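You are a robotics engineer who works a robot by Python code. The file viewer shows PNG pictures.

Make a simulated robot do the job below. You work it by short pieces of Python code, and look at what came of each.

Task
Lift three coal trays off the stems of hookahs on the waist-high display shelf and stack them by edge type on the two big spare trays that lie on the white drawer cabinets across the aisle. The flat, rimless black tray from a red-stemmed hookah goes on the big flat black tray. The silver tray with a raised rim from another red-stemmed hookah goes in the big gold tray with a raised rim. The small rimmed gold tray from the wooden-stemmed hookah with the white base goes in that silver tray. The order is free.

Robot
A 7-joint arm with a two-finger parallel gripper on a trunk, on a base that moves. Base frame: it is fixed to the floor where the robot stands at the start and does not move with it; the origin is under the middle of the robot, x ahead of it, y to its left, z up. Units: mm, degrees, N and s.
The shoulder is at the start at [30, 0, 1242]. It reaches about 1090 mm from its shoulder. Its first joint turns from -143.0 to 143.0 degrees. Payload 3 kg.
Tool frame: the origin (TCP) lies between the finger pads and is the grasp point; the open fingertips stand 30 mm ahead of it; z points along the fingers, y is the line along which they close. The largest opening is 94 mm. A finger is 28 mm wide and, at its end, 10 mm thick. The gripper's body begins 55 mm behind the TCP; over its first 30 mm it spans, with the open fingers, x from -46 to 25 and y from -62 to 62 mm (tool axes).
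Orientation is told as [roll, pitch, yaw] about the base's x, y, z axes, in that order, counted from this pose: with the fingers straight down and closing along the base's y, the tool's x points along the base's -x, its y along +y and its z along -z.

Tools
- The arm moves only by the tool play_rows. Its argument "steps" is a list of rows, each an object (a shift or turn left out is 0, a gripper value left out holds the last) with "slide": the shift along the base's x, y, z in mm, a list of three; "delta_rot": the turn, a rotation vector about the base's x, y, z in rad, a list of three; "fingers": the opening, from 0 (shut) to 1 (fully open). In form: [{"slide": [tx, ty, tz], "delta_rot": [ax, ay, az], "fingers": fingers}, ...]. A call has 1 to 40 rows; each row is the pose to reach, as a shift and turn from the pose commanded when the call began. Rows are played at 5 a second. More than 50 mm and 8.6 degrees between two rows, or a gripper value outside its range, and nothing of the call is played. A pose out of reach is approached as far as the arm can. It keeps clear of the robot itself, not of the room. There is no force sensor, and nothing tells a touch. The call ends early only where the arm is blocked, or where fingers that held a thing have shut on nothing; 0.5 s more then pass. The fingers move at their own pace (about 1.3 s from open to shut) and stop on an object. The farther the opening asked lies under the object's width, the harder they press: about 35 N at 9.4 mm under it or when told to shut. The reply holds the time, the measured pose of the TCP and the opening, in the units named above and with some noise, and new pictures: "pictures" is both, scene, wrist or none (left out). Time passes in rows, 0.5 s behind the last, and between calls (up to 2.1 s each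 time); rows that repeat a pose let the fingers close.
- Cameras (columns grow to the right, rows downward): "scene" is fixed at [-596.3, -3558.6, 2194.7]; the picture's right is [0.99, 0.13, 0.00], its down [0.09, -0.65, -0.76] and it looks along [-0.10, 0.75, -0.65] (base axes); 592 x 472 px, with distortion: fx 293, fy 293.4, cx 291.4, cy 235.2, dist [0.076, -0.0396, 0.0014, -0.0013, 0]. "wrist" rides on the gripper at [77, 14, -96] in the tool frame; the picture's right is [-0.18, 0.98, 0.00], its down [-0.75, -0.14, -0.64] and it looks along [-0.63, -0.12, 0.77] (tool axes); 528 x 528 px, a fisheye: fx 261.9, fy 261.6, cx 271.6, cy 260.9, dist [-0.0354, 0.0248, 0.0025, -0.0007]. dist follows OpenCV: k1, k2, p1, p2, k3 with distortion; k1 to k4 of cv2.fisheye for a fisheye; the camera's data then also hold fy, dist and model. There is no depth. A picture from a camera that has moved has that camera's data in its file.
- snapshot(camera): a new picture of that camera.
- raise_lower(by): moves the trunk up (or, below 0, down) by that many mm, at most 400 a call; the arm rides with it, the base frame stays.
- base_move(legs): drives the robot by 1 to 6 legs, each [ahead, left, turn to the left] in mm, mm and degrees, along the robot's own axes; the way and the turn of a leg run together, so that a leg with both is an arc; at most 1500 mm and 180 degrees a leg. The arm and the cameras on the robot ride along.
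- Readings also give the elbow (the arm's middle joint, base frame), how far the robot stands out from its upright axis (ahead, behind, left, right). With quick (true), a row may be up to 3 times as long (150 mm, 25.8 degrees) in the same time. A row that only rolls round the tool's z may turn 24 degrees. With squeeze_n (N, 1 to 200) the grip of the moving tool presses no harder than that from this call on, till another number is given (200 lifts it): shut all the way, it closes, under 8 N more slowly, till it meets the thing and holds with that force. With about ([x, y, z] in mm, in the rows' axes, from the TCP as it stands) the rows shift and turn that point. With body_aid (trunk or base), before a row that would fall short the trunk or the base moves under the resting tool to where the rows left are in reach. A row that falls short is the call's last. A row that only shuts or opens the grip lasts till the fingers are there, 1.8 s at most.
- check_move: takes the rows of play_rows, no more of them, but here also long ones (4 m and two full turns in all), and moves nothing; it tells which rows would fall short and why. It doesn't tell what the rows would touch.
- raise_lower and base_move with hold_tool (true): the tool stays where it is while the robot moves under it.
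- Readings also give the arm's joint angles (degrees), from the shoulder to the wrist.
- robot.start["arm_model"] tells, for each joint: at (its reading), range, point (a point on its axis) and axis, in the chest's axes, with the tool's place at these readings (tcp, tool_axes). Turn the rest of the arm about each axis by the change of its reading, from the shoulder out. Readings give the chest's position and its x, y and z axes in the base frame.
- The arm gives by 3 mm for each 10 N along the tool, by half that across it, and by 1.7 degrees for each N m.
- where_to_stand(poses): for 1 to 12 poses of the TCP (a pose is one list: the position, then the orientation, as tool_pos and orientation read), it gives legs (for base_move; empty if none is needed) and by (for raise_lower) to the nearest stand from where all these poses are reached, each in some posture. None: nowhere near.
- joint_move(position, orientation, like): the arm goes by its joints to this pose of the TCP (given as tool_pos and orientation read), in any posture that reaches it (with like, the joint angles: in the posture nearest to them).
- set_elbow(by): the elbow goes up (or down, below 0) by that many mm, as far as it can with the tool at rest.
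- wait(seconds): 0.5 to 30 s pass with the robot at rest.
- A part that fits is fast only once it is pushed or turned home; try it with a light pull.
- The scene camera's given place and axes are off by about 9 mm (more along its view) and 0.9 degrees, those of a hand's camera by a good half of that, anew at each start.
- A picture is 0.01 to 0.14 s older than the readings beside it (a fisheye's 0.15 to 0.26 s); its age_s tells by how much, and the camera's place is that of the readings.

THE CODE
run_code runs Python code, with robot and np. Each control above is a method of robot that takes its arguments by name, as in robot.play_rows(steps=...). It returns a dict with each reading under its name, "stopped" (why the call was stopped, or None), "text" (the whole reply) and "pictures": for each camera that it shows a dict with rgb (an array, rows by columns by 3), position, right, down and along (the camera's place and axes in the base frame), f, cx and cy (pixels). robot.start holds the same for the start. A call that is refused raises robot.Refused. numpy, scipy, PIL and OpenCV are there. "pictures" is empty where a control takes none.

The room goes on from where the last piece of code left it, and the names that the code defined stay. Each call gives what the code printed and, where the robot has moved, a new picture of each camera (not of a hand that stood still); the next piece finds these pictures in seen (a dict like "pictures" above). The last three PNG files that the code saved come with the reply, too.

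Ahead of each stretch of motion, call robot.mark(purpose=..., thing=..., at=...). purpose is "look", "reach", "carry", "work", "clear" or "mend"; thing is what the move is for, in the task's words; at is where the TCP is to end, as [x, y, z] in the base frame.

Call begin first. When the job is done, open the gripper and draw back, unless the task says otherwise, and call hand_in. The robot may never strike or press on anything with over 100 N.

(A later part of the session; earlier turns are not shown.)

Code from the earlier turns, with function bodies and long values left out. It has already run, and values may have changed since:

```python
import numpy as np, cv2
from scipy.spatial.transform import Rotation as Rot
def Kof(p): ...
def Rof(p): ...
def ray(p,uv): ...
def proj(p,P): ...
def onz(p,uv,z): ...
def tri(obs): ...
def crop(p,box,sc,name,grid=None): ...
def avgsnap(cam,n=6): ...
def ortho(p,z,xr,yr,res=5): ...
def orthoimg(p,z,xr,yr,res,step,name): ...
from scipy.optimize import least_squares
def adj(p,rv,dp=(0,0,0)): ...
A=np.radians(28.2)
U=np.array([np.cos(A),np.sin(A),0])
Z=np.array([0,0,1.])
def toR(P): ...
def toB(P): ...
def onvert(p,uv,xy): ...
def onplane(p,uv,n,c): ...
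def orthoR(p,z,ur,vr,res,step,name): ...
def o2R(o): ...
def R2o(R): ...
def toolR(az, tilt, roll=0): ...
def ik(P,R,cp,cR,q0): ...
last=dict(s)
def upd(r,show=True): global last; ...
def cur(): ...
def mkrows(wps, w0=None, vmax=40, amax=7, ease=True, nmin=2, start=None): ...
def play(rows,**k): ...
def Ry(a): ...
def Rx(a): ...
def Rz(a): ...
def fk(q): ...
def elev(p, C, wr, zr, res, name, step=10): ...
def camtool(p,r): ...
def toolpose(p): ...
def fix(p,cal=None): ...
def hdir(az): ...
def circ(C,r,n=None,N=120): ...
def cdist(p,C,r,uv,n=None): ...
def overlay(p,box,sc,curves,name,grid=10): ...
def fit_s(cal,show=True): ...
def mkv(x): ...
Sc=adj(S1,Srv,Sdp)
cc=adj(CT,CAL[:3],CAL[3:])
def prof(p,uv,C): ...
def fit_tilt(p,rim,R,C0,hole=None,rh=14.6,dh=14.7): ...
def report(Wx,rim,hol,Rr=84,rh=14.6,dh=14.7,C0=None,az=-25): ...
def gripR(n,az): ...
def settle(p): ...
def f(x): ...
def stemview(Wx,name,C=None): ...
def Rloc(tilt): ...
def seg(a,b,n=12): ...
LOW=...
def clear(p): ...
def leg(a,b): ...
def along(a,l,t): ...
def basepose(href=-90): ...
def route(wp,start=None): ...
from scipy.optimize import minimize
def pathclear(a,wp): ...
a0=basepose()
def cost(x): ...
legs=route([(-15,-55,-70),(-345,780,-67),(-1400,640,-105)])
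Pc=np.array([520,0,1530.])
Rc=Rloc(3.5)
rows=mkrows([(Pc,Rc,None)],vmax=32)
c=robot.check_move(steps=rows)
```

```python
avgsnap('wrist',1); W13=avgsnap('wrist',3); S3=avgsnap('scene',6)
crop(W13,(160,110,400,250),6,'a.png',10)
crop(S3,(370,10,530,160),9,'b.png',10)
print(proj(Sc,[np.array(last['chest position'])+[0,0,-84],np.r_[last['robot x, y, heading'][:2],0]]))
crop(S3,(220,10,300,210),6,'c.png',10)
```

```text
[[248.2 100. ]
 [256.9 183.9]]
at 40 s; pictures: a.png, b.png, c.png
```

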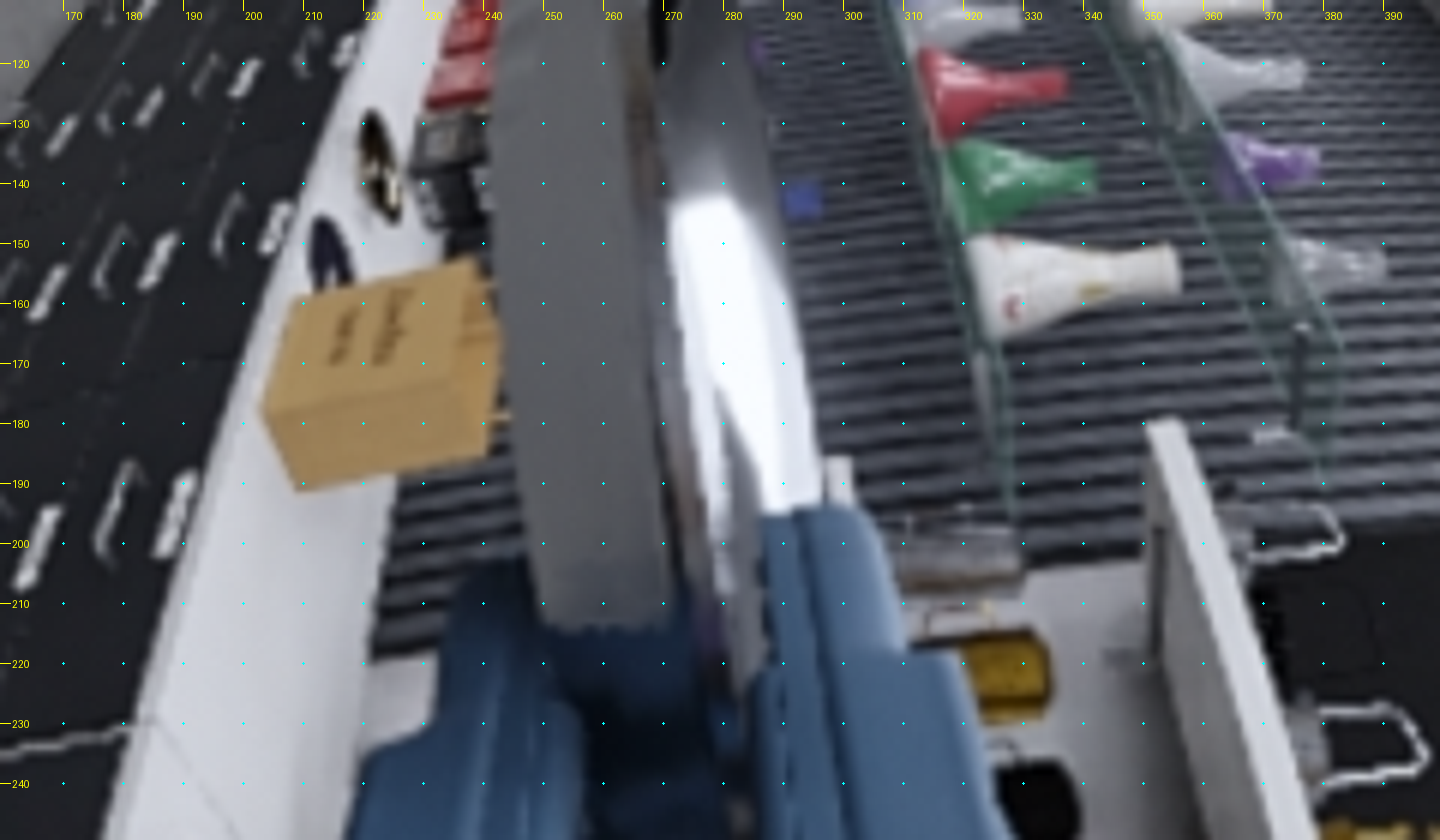

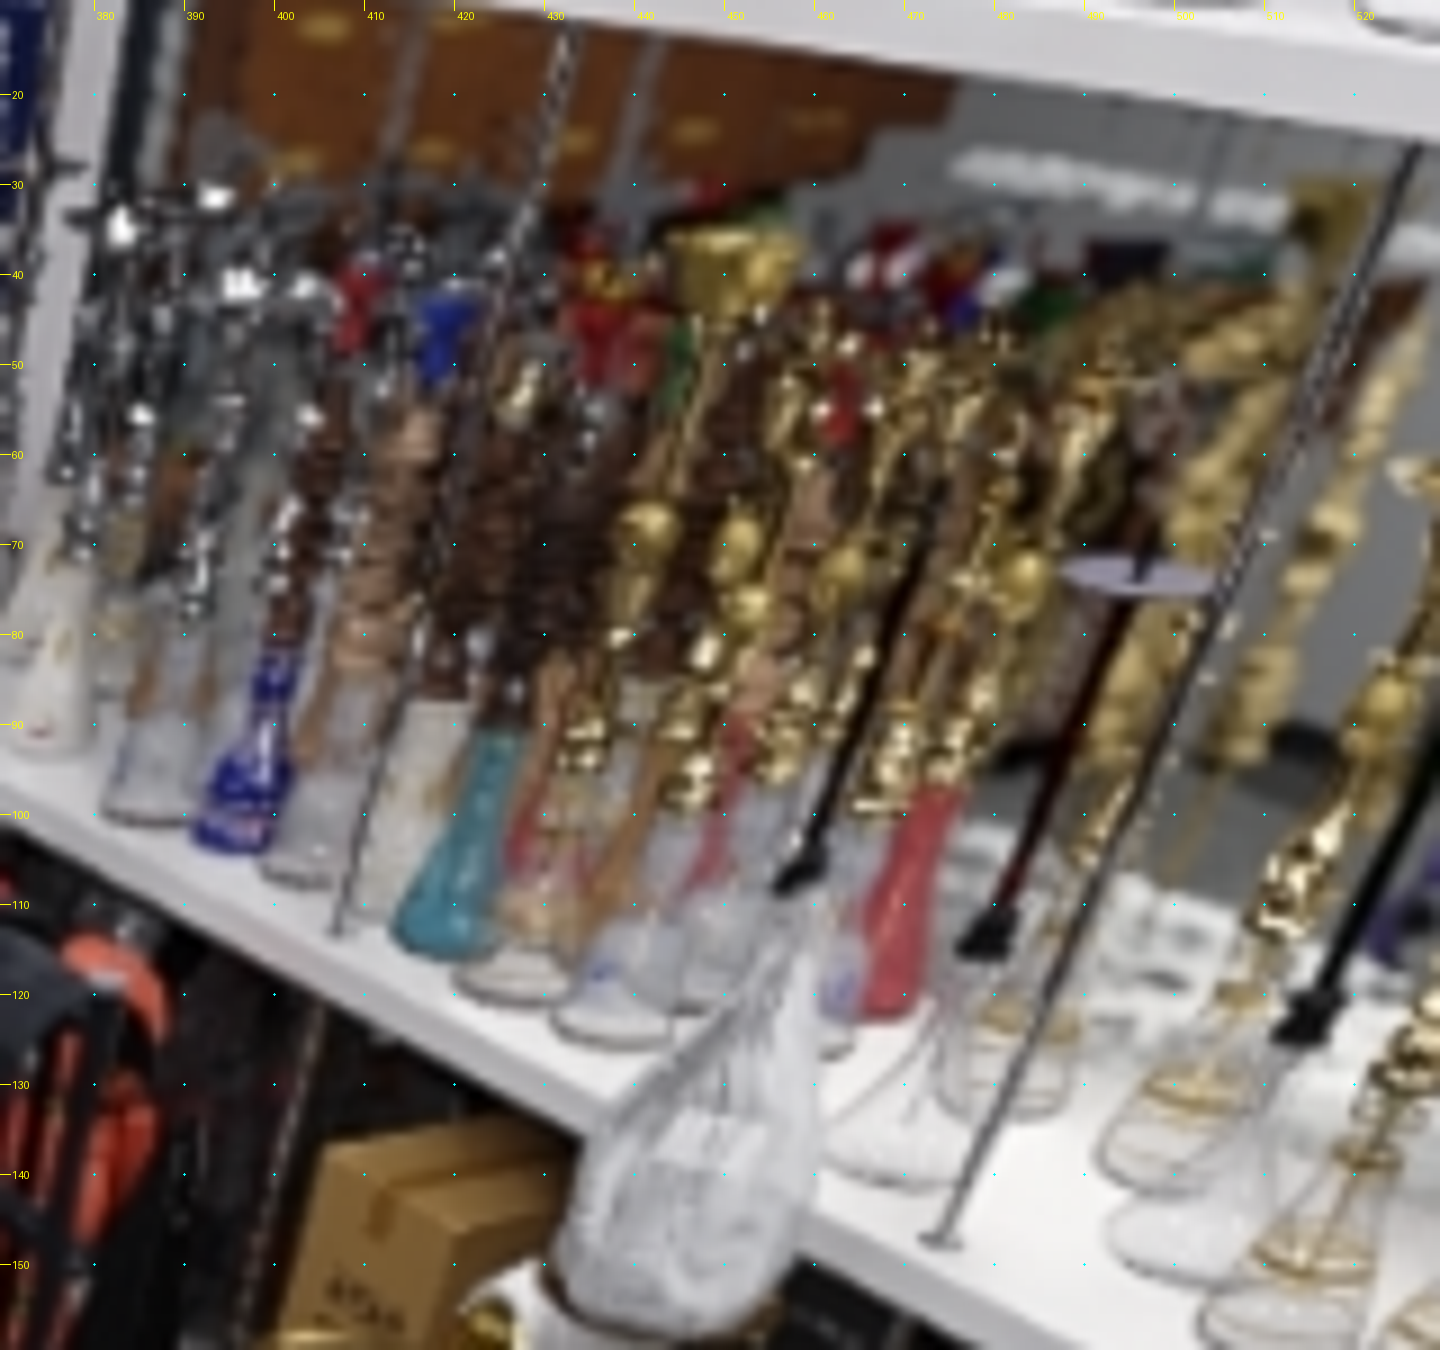

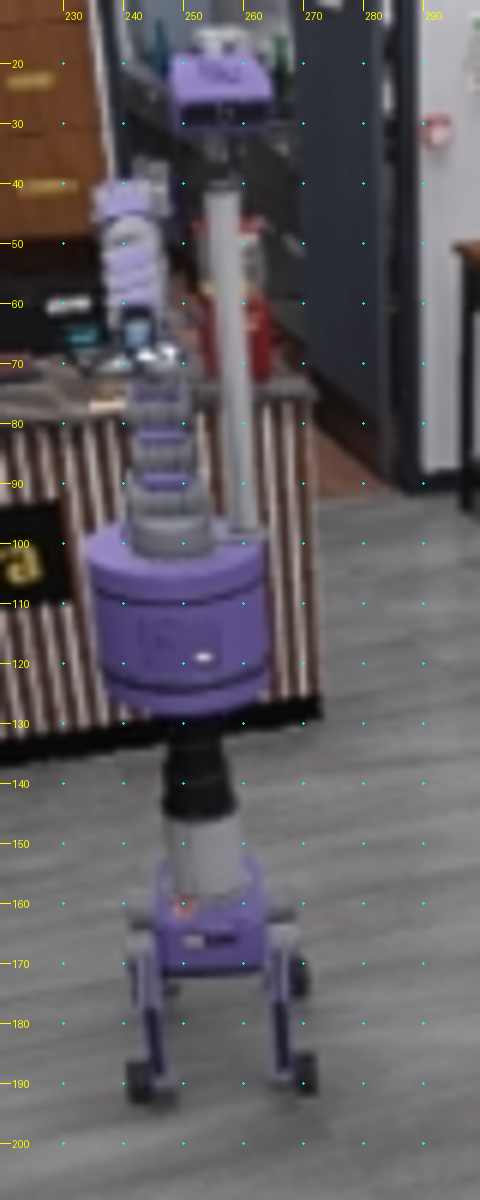

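```python
p=fix(W13)
for nme,a,b in [('bagcorner',(177,265),(207.7,159)),('gold',(164.3,343),(222.5,137)),('glass up',(84,112),(322,168)),('black',(165.5,286.5),(214.7,155)),('bagtop',(166.5,236),(238,152.5)),('bagtop2',(163.5,211),(235,171)),('joint',(173,199.5),(184.5,229.5))]:
    X,res=tri([(Sc,a),(p,b)]); print(nme,toR(X),res)
print(toR(onplane(Sc,[(122,193),(108,360)],U,-2650)))
for h in (750,800,850): print(h,toR(onz(Sc,[(165.2,343.8),(165.5,286.5),(192,343),(185,286)],h)))
```

```text
bagcorner [-2422.9 -1444.4   856.4] [1.054789155531155, 0.755978184842353]
gold [-2515.9 -1956.8   869.2] [1.3093488236263466, 0.5965233320739667]
glass up [-2569.  -1281.   1707.2] [6.314848991181168, 3.18475075080276]
black [-2493.1 -1600.7   863.9] [1.4647217888211137, 0.897081813816086]
bagtop [-2422.2 -1447.1  1097.6] [0.30233734292959585, 0.20425419133209266]
bagtop2 [-2422.8 -1205.4  1101.5] [0.49216434434567746, 0.39879778158119333]
joint [-2394.7  -702.9   856.8] [0.32483070989169116, 0.4051291787405295]
[[-2650.   -955.6  1133.8]
 [-2650.  -2123.5  1130.7]]
750 [[-2545.8 -1878.9   750. ]
 [-2525.5 -1487.2   750. ]
 [-2417.6 -1926.3   750. ]
 [-2415.2 -1527.6   750. ]]
800 [[-2534.  -1912.6   800. ]
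 [-2514.5 -1534.6   800. ]
 [-2410.3 -1958.4   800. ]
 [-2407.9 -1573.5   800. ]]
850 [[-2522.3 -1946.4   850. ]
 [-2503.4 -1581.9   850. ]
 [-2403.  -1990.5   850. ]
 [-2400.7 -1619.4   850. ]]
at 40 s; pictures: none, as the robot has not moved
```

```python
legs=route([(-1520,-720,-115),(-1730,-1951,-180)])
upd(robot.base_move(legs=legs)); print(basepose())
avgsnap('wrist',1); W14=avgsnap('wrist',3); r14=last
if last['stopped'] is None:
    upd(robot.raise_lower(by=-190))
    avgsnap('wrist',1); W15=avgsnap('wrist',3); r15=last
    crop(W14,(0,0,400,360),3,'a.png',20); crop(W15,(0,0,400,360),3,'b.png',20)
```

```text
[1335.4, 367.0, -9.5] [454, 419, 385, 348, 308, 278, 287, 299, 313, 329, 348]
[885.2, 976.9, -65.0] [348, 287, 243, 291, 261, 202, 217, 301, 405, 401, 346]
stopped: None | t 53.4 | tcp room [-2211.2 -1974.8  1528.2] ori [86.6, 0.0, 119.6] w 17.1 
 q [-1.2, -6.4, 3.1, 34.0, 9.3, -8.0, 75.9] elbow room [-1769.5 -1944.7  1635.6] base [-563.5, -2524.8, -150.1] trunk [-194.0, 196.0] out [551.0, 290.0, 267.0, 264.0]
[-1689.7 -1958.8  -178.3]
stopped: None | t 56.5 | tcp room [-2210.3 -1975.4  1339.2] ori [86.6, 0.1, 119.6] w 17.1 
 q [-1.1, -6.4, 3.1, 34.0, 9.1, -8.0, 76.0] elbow room [-1770.2 -1943.   1441.9] base [-563.5, -2524.8, -150.1] trunk [-4.0, 386.0] out [551.0, 290.0, 267.0, 264.0]
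at 56 s; pictures: scene, wrist, a.png, b.png
```

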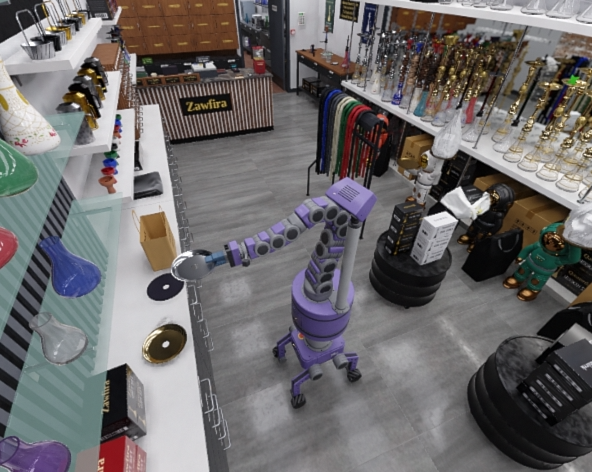

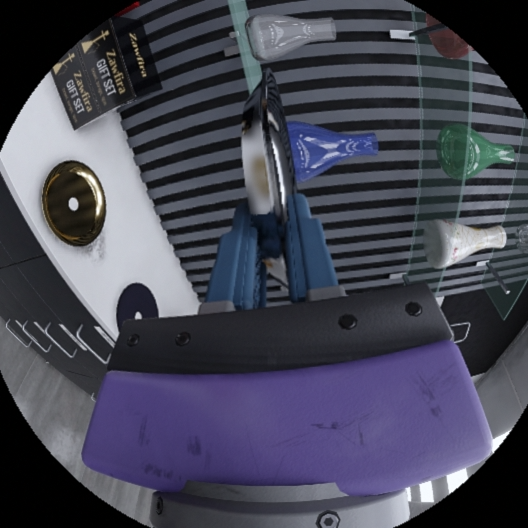

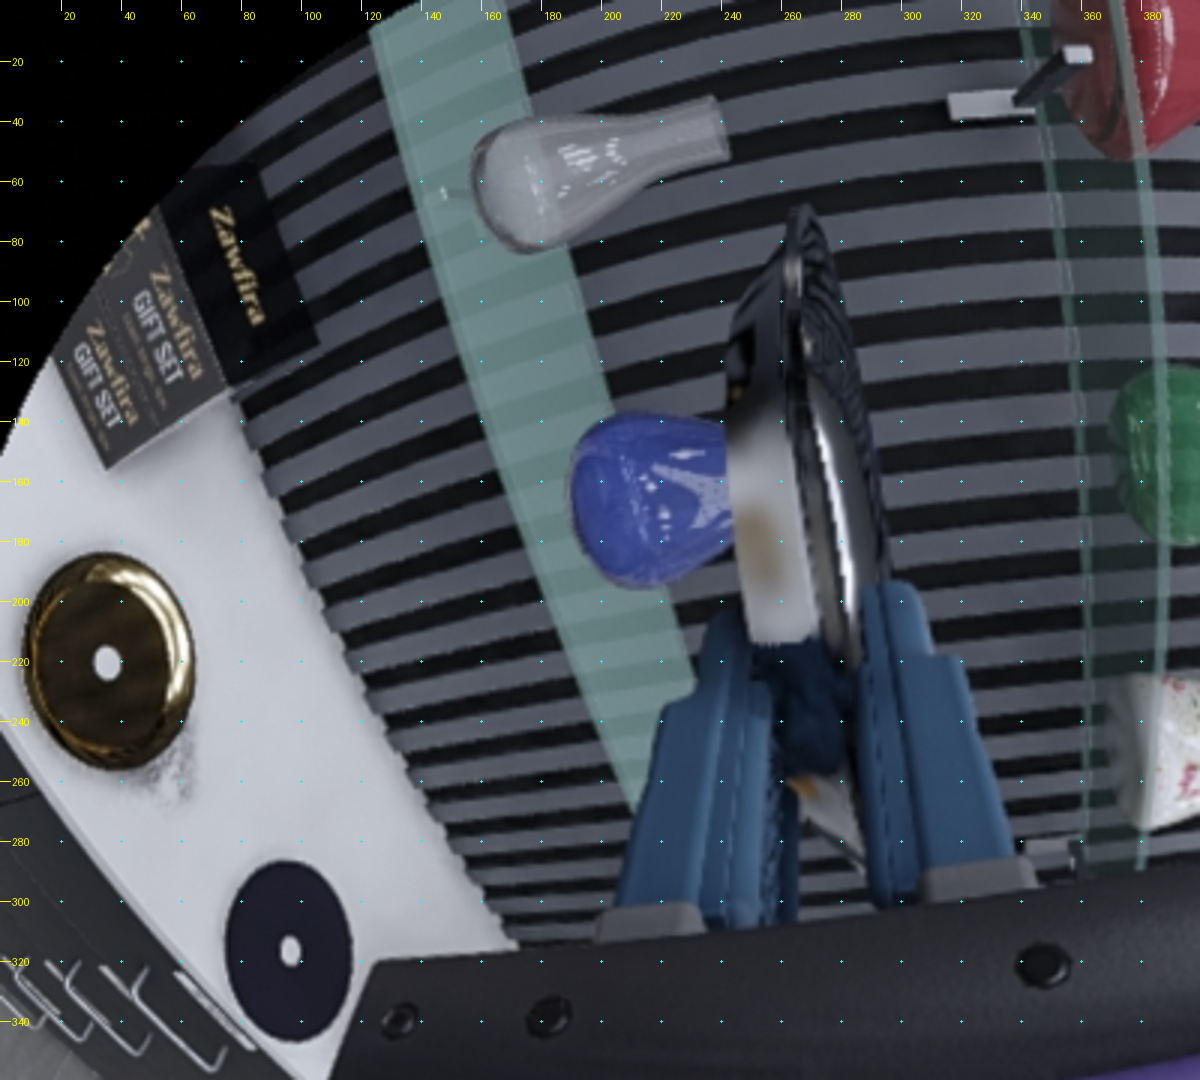

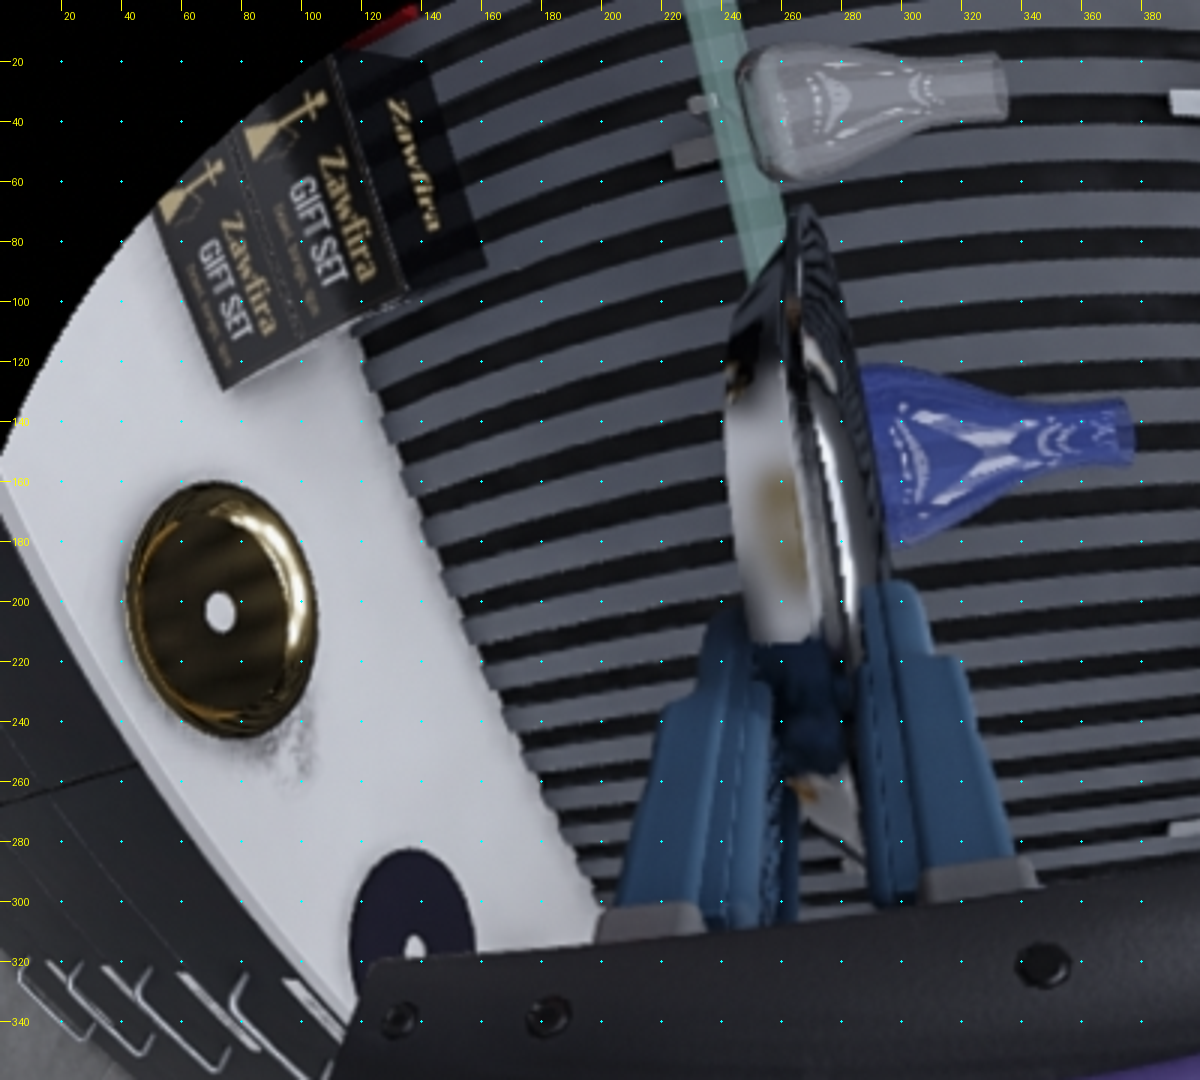

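```python
a,b=fix(W14),fix(W15)
for nme,x,y,z in [('gold',(35,220.3),(73,203.3),(165.2,343.8)),('black',(96,316.3),(137.7,316.5),(165.5,286.5)),('box',(35,155.5),(74,129.5),(143,384))]:
    X,res=tri([(a,x),(b,y)]); X2,res2=tri([(a,x),(b,y),(Sc,z)]); print(nme,toR(X),res,toR(X2),res2)
for u in (-2550,-2580,-2610): print(toR(onplane(a,[(190,85)],U,u)),toR(onplane(b,[(260,68)],U,u)))
G0=tri([(a,(35,220.3)),(b,(73,203.3))])[0]
settle(W15)
Rp=toolR(-180,10); Pp=np.r_[G0[:2],0]-130*hdir(-180)+955*Z
Pm=toB([-2335,toR(Pp)[1],1100])
rows=mkrows([(Pm,toolR(-180,7),None),(Pp,Rp,None)],vmax=38); c=robot.check_move(steps=rows); print(c['text'],toR(Pp))
if c['text'].startswith('every') and abs(G0[2]-857)<20:
    robot.mark(purpose='carry',thing='silver tray with a raised rim',at=(np.r_[G0[:2],897]-76*hdir(-180)).tolist())
    play(rows); avgsnap('wrist',1); W16=avgsnap('wrist',3); S4=avgsnap('scene',4)
    crop(W16,(100,40,340,330),5,'a.png',10); crop(S4,(125,290,265,390),9,'b.png',10)
```

```text
gold [-2505.7 -1955.9   872.6] [0.2054373307570434, 0.2332925526988352] [-2518.5 -1952.6   856.3] [0.9776889448051552, 0.42290759488745827, 0.5484497141311324]
black [-2493.9 -1597.9   865.1] [0.4615902336840627, 0.5330186491399601] [-2500.8 -1589.8   856. ] [0.720809143194824, 0.5179192956907327, 0.3266131890357482]
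box [-2608.2 -2110.    866.8] [0.036039207373185354, 0.021603159476733733] [-2614.8 -2110.5   860.1] [0.44783964036002477, 0.18574422764891732, 0.30560885333772475]
[[-2550.  -2085.1  1390.3]] [[-2550.  -2083.5  1318.9]]
[[-2580.  -2087.7  1379.6]] [[-2580.  -2086.   1316.4]]
[[-2610.  -2090.2  1369. ]] [[-2610.  -2088.4  1313.8]]
every row is in reach [-2375.7 -1955.9   955. ]
stopped: None | t 59.7 | tcp room [-2376.8 -1954.9   954.4] ori [80.1, 0.1, 118.2] w 17.1 
 q [0.8, 14.1, 8.9, 33.1, -8.9, -24.8, 77.6] elbow room [-2074.8 -1907.8  1210.8] base [-563.5, -2524.8, -150.1] trunk [-4.0, 386.0] out [718.0, 289.0, 267.0, 264.0]
at 60 s; pictures: scene, wrist, a.png, b.png
```

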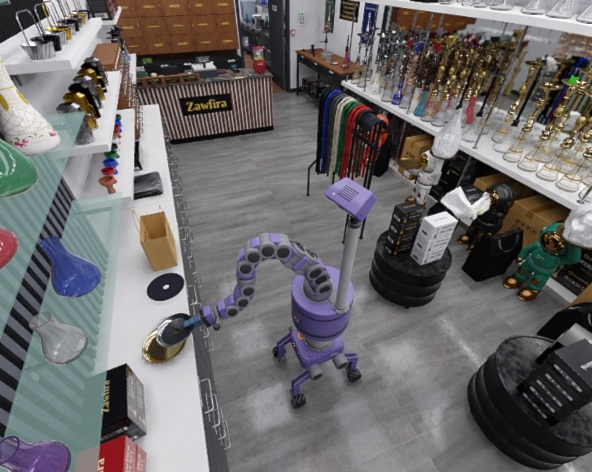

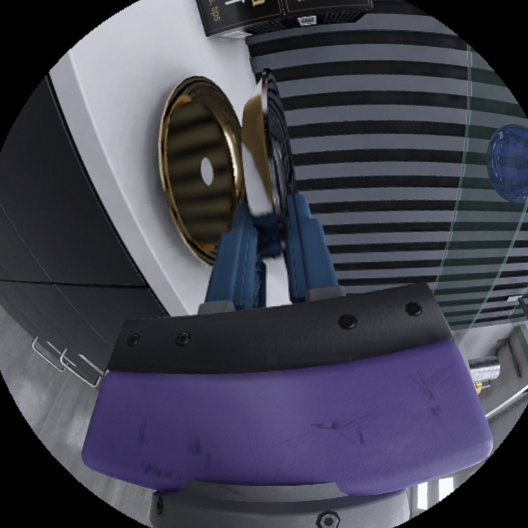

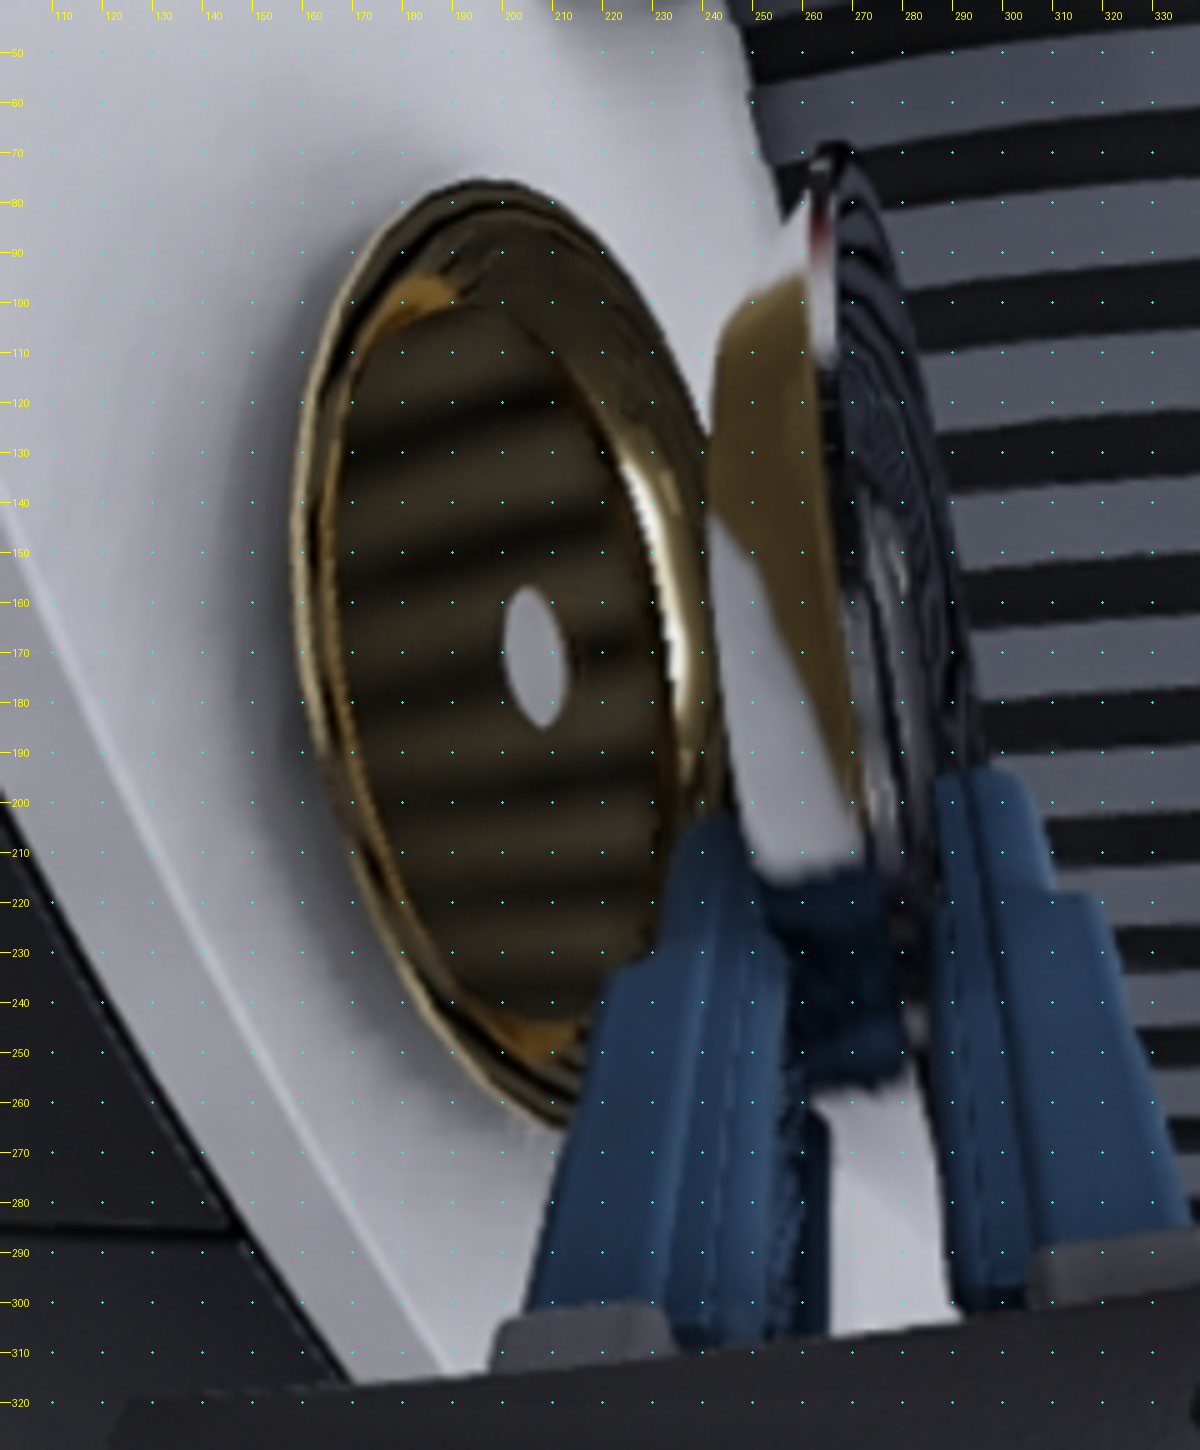

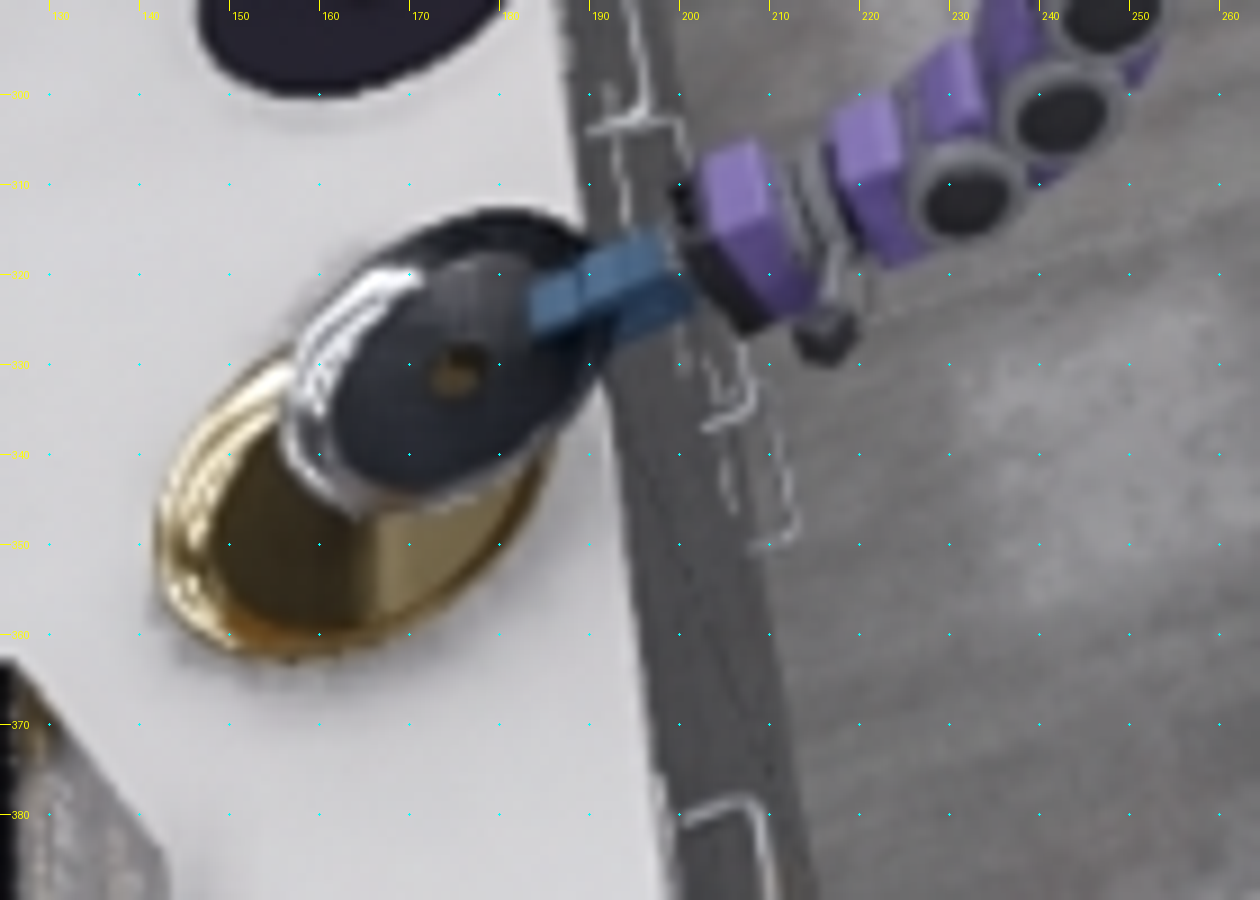

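```python
c16=fix(W16); a,b=fix(W14),fix(W15)
X,res=tri([(a,(35,220.3)),(b,(73,203.3)),(c16,(206.5,171))]); print(toR(X),res)
g16=[(196.5,75.3),(183,79.5),(172,90),(164,107),(159,130),(157.7,150),(160,175),(165.5,200),(174,225),(186,247),(198,259),(210,265),(211,80),(223,92),(233,109),(240,125)]
g15=[(71,160),(52,171),(42,197),(50,229),(76,246),(97,233),(105.3,203),(95,174)]
g14=[(34,183.5),(15,194),(7.7,219),(16,245),(37,256),(57,245),(64.5,220),(56,195)]
f16=[(194,100),(181,103.5),(211,112),(221,130),(228,155),(232.5,180),(208,243.5),(193,238)]
def f(x): return np.r_[cdist(c16,x[:3],x[3],g16),cdist(b,x[:3],x[3],g15),cdist(a,x[:3],x[3],g14),cdist(c16,[x[0],x[1],x[4]],x[5],f16)*.5,
   proj(c16,[x[0],x[1],x[4]])[0]-(206.5,171),proj(b,[x[0],x[1],x[4]])[0]-(73,203.3),proj(a,[x[0],x[1],x[4]])[0]-(35,220.3)]
o=least_squares(f,np.r_[X+[0,0,16],100,X[2],80]); print(toR(o.x[:3]),o.x[3:],o.fun)
GB=o.x.copy()
print('edge',toR(onz(c16,[(100,139),(127,200),(160,264),(189,314)],GB[4]-1.5)),toR(onz(b,[(20,188),(56,249),(100,308)],GB[4]-1.5)))
print(toR(toolpose(W16)[0]))
# tray in hand, from the scene camera
srim=[(180,312.7),(170,315.5),(160,324),(155.7,335),(158,343),(167,347),(178,344),(187,337),(192,328),(188,315.5)]
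Ct,n=fit_tilt(Sc,srim,84,toB([-2455,-1955,950]))[:2]; P,R=toolpose(W16); print(R.T@(Ct-P),np.degrees(R.T@n))
print(proj(Sc,[P+R@np.array(v) for v in [(14,18,30),(-14,18,30),(25,62,-55),(-46,62,-55),(25,-62,-55)]]))
print(onplane(cc,[(122,320),(425,283),(109,371),(452,339),(83,460),(491,447)],np.array([0,0,1.]),-55))
print(onplane(cc,[(122,320),(425,283),(109,371),(452,339),(83,460),(491,447)],np.array([1,0,0.]),25))
```

```text
[-2512.9 -1954.5   862.2] [0.42402874731661544, 0.4923525561040745, 0.4570616990192974]
[-2514.  -1954.6   875.5] [ 98.8 860.9  75.4] [ 0.1 -0.4  0.1 -0.   0.1  0.4  0.1  0.   0.7  1.3  0.4 -1.1  0.8  0.6  0.4  0.9 -0.2 -2.1 -1.   0.1 -0.  -1.5  0.4  0.3 -0.7 -1.1 -1.1  0.5  0.3
 -0.5  0.1  0.   0.8  0.3  0.2 -0.4 -1.  -0.5 -0.4 -0.2 -0.4  0.  -0.4  0.2  0.2 -0.5]
edge [[-2398.4 -2029.6   859.4]
 [-2399.1 -1985.4   859.4]
 [-2399.2 -1930.1   859.4]
 [-2398.2 -1872.3   859.4]] [[-2408.5 -2051.7   859.4]
 [-2411.8 -1903.1   859.4]
 [-2416.4 -1721.3   859.4]]
[-2376.1 -1955.9   954.7]
[-16.2  -9.5  88. ] [ 2.3 57.1 -3.8]
[[184.5 326.5]
 [183.9 321.4]
 [199.2 315.9]
 [197.2 303.6]
 [209.  328.8]]
[[  24.2  -45.4  -55. ]
 [  23.9   45.5  -55. ]
 [ -14.7  -85.1  -55. ]
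 [ -14.6   69.6  -55. ]
 [1189.1 1229.6  -55. ]
 [1372.2 -800.3  -55. ]]
[[  25.   -44.5  -55.7]
 [  25.    44.7  -56. ]
 [  25.   -41.8  -74.1]
 [  25.    44.6  -74.1]
 [  25.   -41.8 -100.1]
 [  25.    44.3  -99.8]]
at 60 s; pictures: none, as the robot has not moved
```

```python
settle(W16)
Gc=np.r_[GB[:2],0]
Rp=toolR(-180,9); hand_c=np.array([0,-5.4,77.])   # centre of the silver tray's underside in the tool frame
off=Rp@hand_c; Pp=Gc+2*hdir(-180)-np.r_[off[:2],0]+903*Z
robot.mark(purpose='carry',thing='silver tray with a raised rim',at=Pp.tolist())
P,R=cur(); Pm=P+(Pp-P)*np.array([.8,.8,.55])
play(mkrows([(Pm,Rp,None),(Pp,Rp,None)],vmax=16)); print(toR(Pp))
avgsnap('wrist',1); W17=avgsnap('wrist',3); print(toR(toolpose(W17)[0]))
overlay(fix(W17),(160,30,340,330),5,[circ(GB[:3],GB[3]),circ(Gc+GB[4]*Z,15,N=24)],'a.png')
```

```text
stopped: None | t 62.3 | tcp room [-2440.7 -1953.6   903.3] ori [80.7, 0.3, 118.2] w 17.1 
 q [-3.4, 18.6, 10.4, 28.2, -10.9, -23.0, 80.6] elbow room [-2122.2 -1920.4  1152.9] base [-563.5, -2524.8, -150.1] trunk [-4.0, 386.0] out [782.0, 289.0, 267.0, 264.0]
[-2440.8 -1954.6   903. ]
[-2439.4 -1954.8   904. ]
at 62 s; pictures: scene, wrist, a.png
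```

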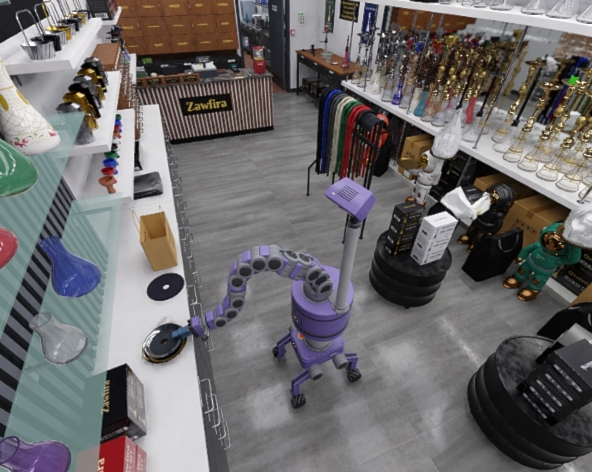

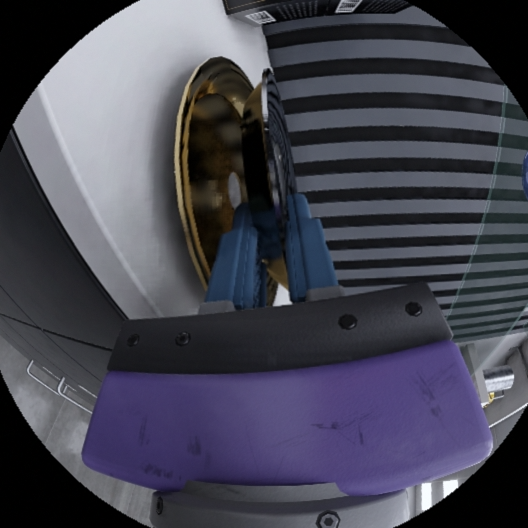

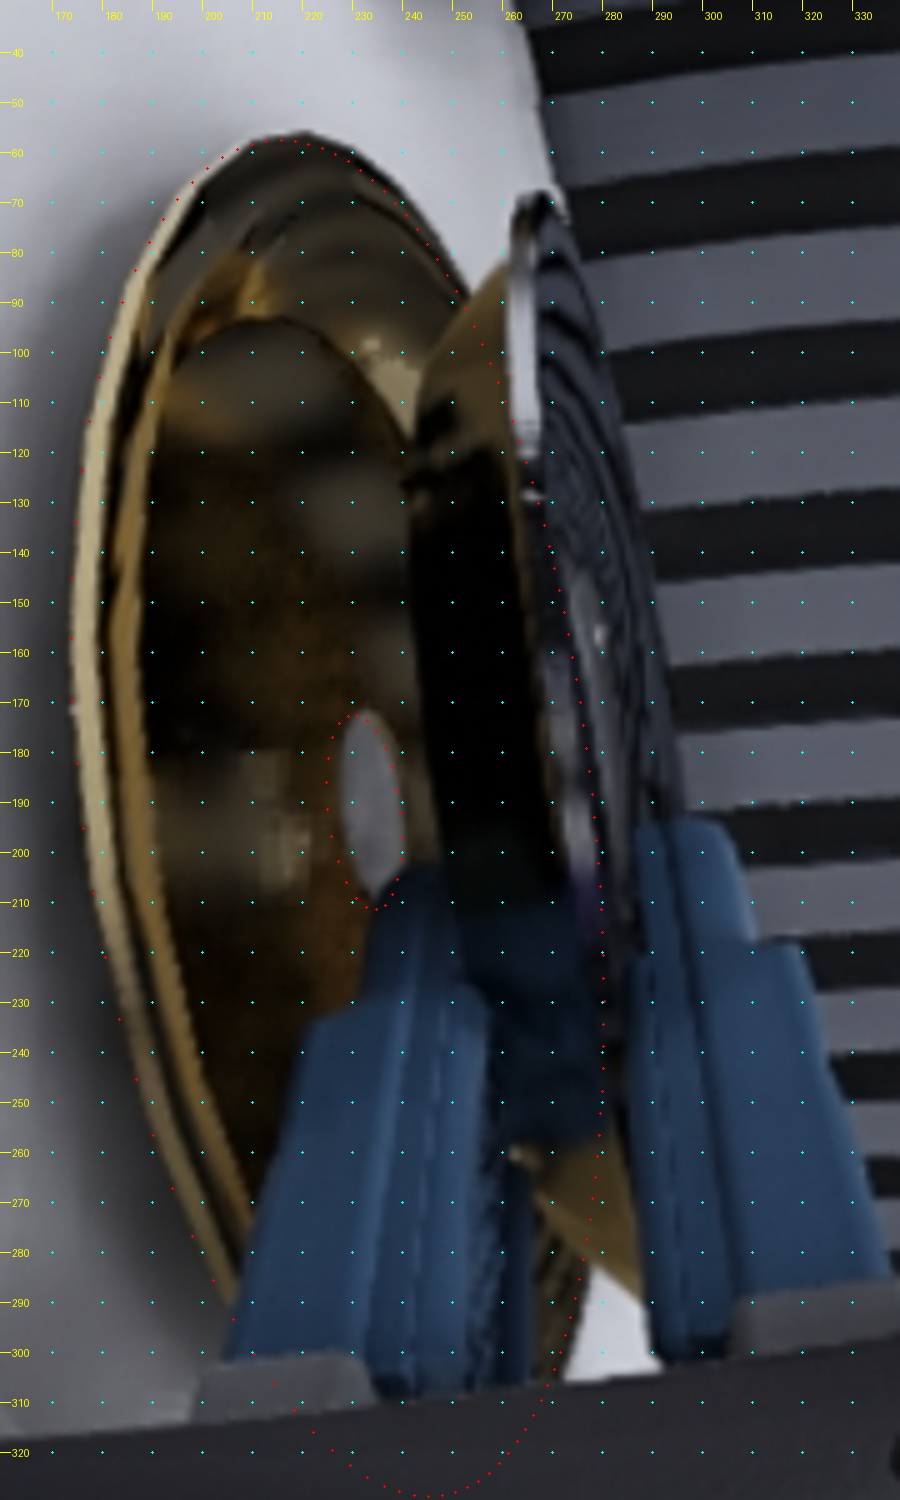

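```python
def tiprows(seq,az):
    # seq: (advance of the lower finger's inner tip along az, rise, tilt, width), from where that tip is now
    P,R=cur(); L=P+R@np.array([0,-last['width']/2,30]); t0=np.degrees(np.arcsin(-R[2,2])); rows=[]
    for a_,z_,t,w in seq:
        M=Rot.from_rotvec(hdir(az+90)*np.radians(t-t0)); Rn=M.as_matrix()@R
        Pn=L+a_*hdir(az)+z_*Z-Rn@np.array([0,-w/2,30])
        rows.append({'slide':(Pn-P).round(2).tolist(),'delta_rot':M.as_rotvec().round(5).tolist(),'fingers':w/94})
    return rows
rows=tiprows([(0,-1,9.5,18),(0,-1.5,11,22),(0,-1.5,13,26),(-.3,-1.5,15,30)],-180); print(rows)
play(rows)
avgsnap('wrist',2); W18=avgsnap('wrist',3); S5=avgsnap('scene',3); print(toR(toolpose(W18)[0]))
overlay(fix(W18),(160,30,360,330),5,[circ(GB[:3],GB[3]),circ(Gc+GB[4]*Z,15,N=24)],'a.png'); crop(S5,(125,300,225,380),10,'b.png',10)
```

```text
[{'slide': [-0.11, -0.06, -0.46], 'delta_rot': [0.00165, -0.00308, 0.0], 'fingers': 0.19148936170212766}, {'slide': [-0.78, -0.4, 1.74], 'delta_rot': [0.01402, -0.02615, 0.0], 'fingers': 0.23404255319148937}, {'slide': [-1.7, -0.89, 4.63], 'delta_rot': [0.03052, -0.05691, 0.0], 'fingers': 0.2765957446808511}, {'slide': [-2.51, -1.31, 7.47], 'delta_rot': [0.04701, -0.08768, 0.0], 'fingers': 0.3191489361702128}]
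stopped: None | t 63.6 | tcp room [-2445.3 -1954.4   911.5] ori [75.4, 0.4, 118.1] w 29.5 
 q [-3.9, 17.5, 10.7, 27.7, -9.2, -19.5, 79.8] elbow room [-2117.4 -1923.3  1177.7] base [-563.4, -2524.7, -150.1] trunk [-4.0, 386.0] out [788.0, 289.0, 267.0, 264.0]
[-2443.6 -1954.3   911.7]
at 64 s; pictures: scene, wrist, a.png, b.png
```

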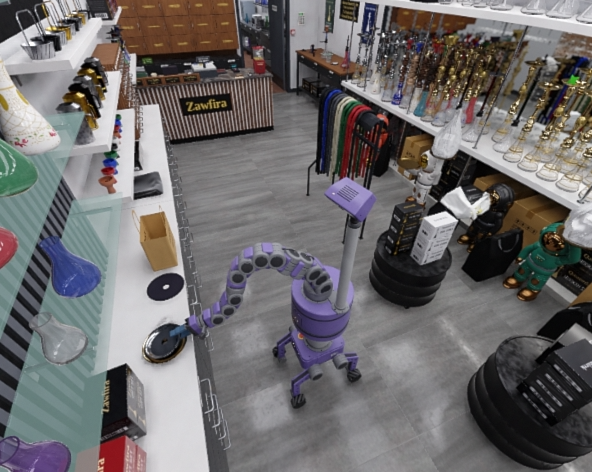

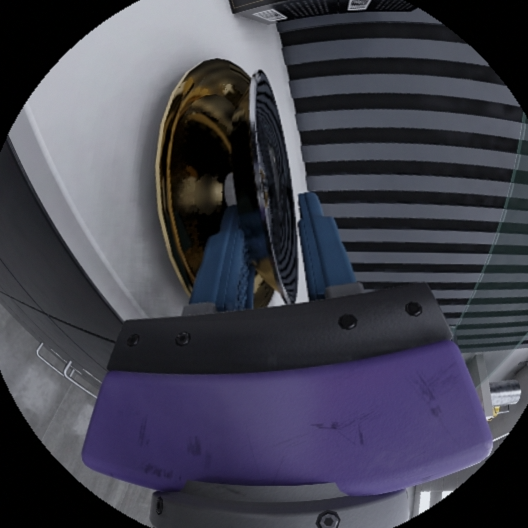

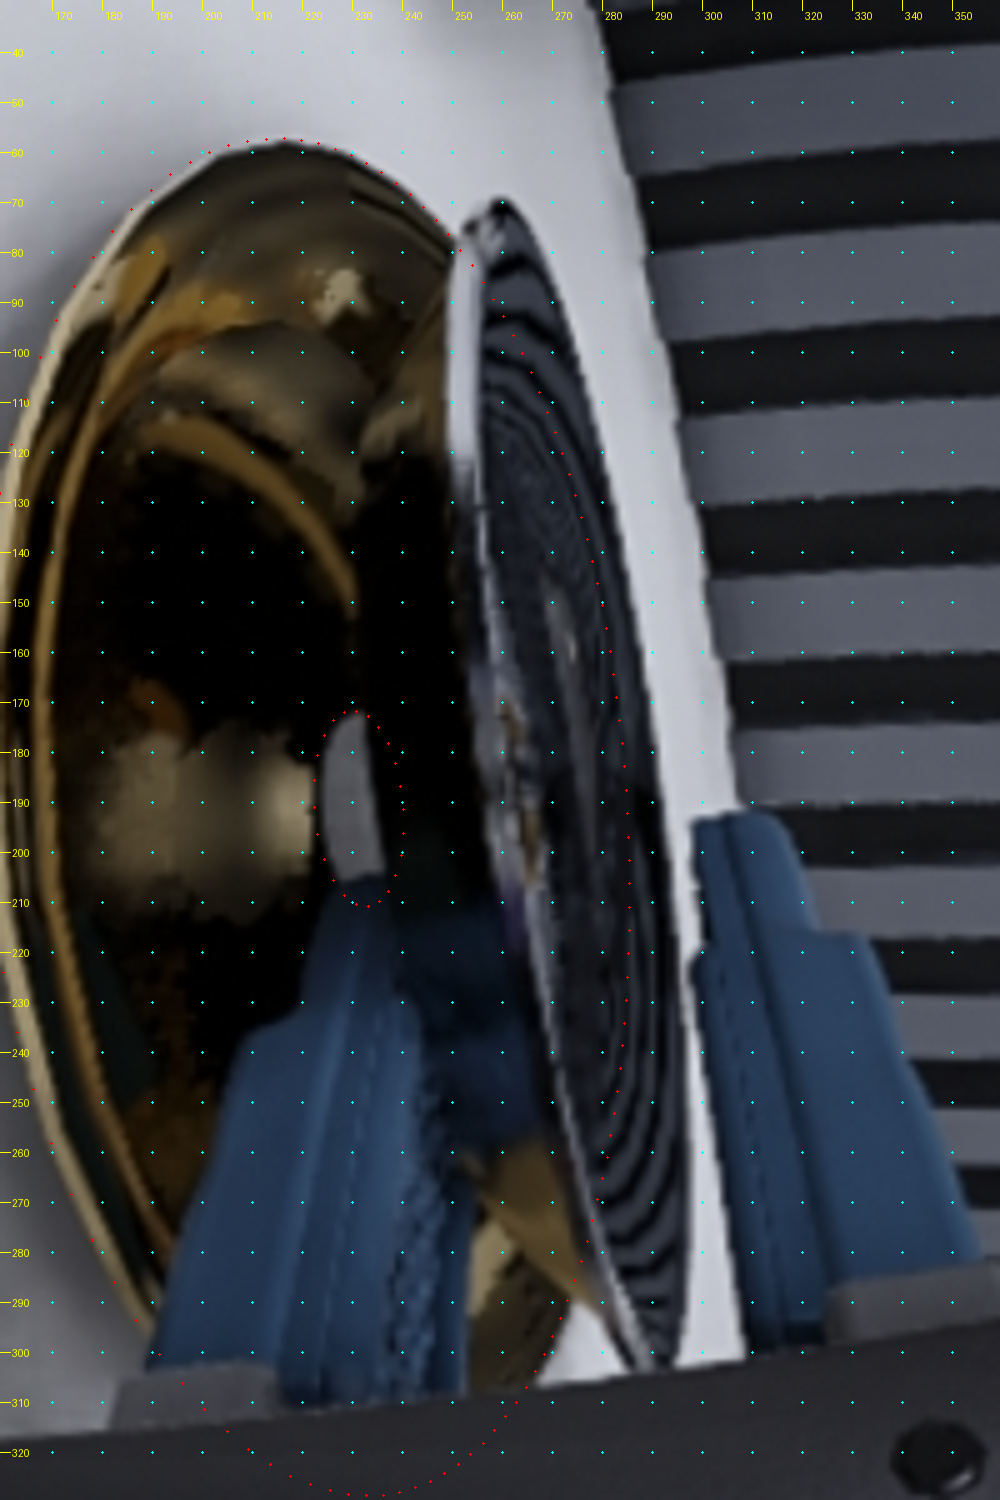

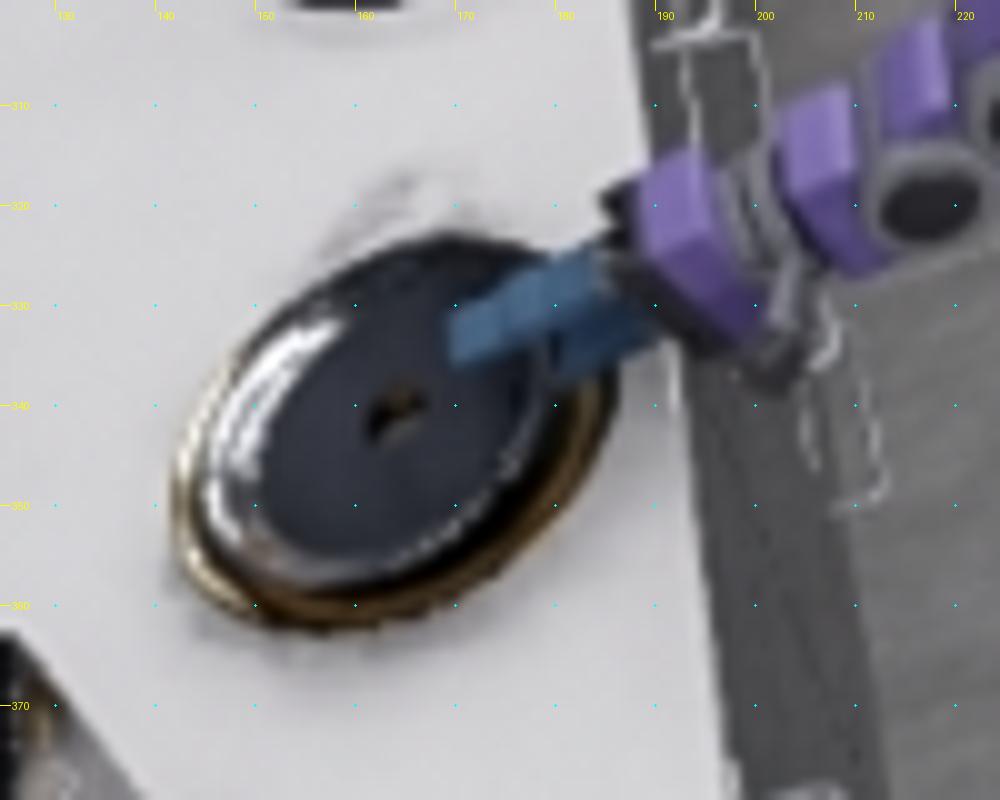

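```python
rim18=[(259.5,69),(268,81),(276,105),(283,135),(289,165),(293,195),(296,230),(297.5,265),(296.5,292),(292,304),(253,82),(252,110),(254,145),(258,185),(266,230),(274,265),(283,293)]
p=fix(W18); Ct,n=report(W18,rim18,None,C0=Gc+900*Z,az=-180)
e=gripR(n,-180)[:,2]; print('far corner',toR(Ct+65*e-16.5*n),'near',toR(Ct-65*e-16.5*n))
P,R=toolpose(W18); print('tip inner',toR(P+R@[0,-14.75,30]),'outer',toR(P+R@[0,-24.75,30]))
```

```text
C [-2518.6 -1954.3   899.3] tilt 9.5 -0.5 hole [-2516.2 -1954.4   884.8] [ 0.1  0.2 -0.1 -0.3  0.2 -0.  -0.3 -0.2  0.4  0.1 -0.4 -0.2  0.   0.8  0.2 -0.1 -0.5]
far corner [-2580.  -1954.5   872.2] near [-2451.8 -1954.3   893.8]
tip inner [-2468.9 -1954.4   889.8] outer [-2466.4 -1954.4   880.1]
at 64 s; pictures: none, as the robot has not moved
```

```python
settle(W18)
robot.mark(purpose='clear',thing='silver tray with a raised rim',at=toB([-2370,-1955,960]).tolist())
seq=[(-.5,-1,19,34),(-1.5,-2,24,38),(-3,-3,29,42),(-6,-3.5,34,44),(-10,-4,37,44),(-15,-4,38,44),(-20,-4,38,44),(-25,-4,38,44),(-30,-4,38,44),(-36,-3.5,38,44),(-43,-2,38,44),(-53,4,38,44),(-67,15,38,44),(-82,28,38,44),(-90,36,38,44)]
rows=tiprows(seq,-180); c=robot.check_move(steps=rows); print(c['text'])
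if c['text'].startswith('every'):
    play(rows); avgsnap('wrist',2); W19=avgsnap('wrist',3); S6=avgsnap('scene',3)
    overlay(fix(W19),(200,30,400,290),5,[circ(GB[:3],GB[3])],'a.png'); crop(S6,(125,300,225,380),10,'b.png',10)
```

```text
every row is in reach
stopped: None | t 66.9 | tcp room [-2370.7 -1955.    960.8] ori [52.0, 0.1, 118.0] w 44.7 
 q [-0.7, 10.9, 5.7, 29.0, 7.8, -7.2, 73.2] elbow room [-2060.1 -1936.7  1293.9] base [-563.5, -2524.8, -150.1] trunk [-4.0, 386.0] out [723.0, 289.0, 267.0, 264.0]
at 67 s; pictures: scene, wrist, a.png, b.png
```

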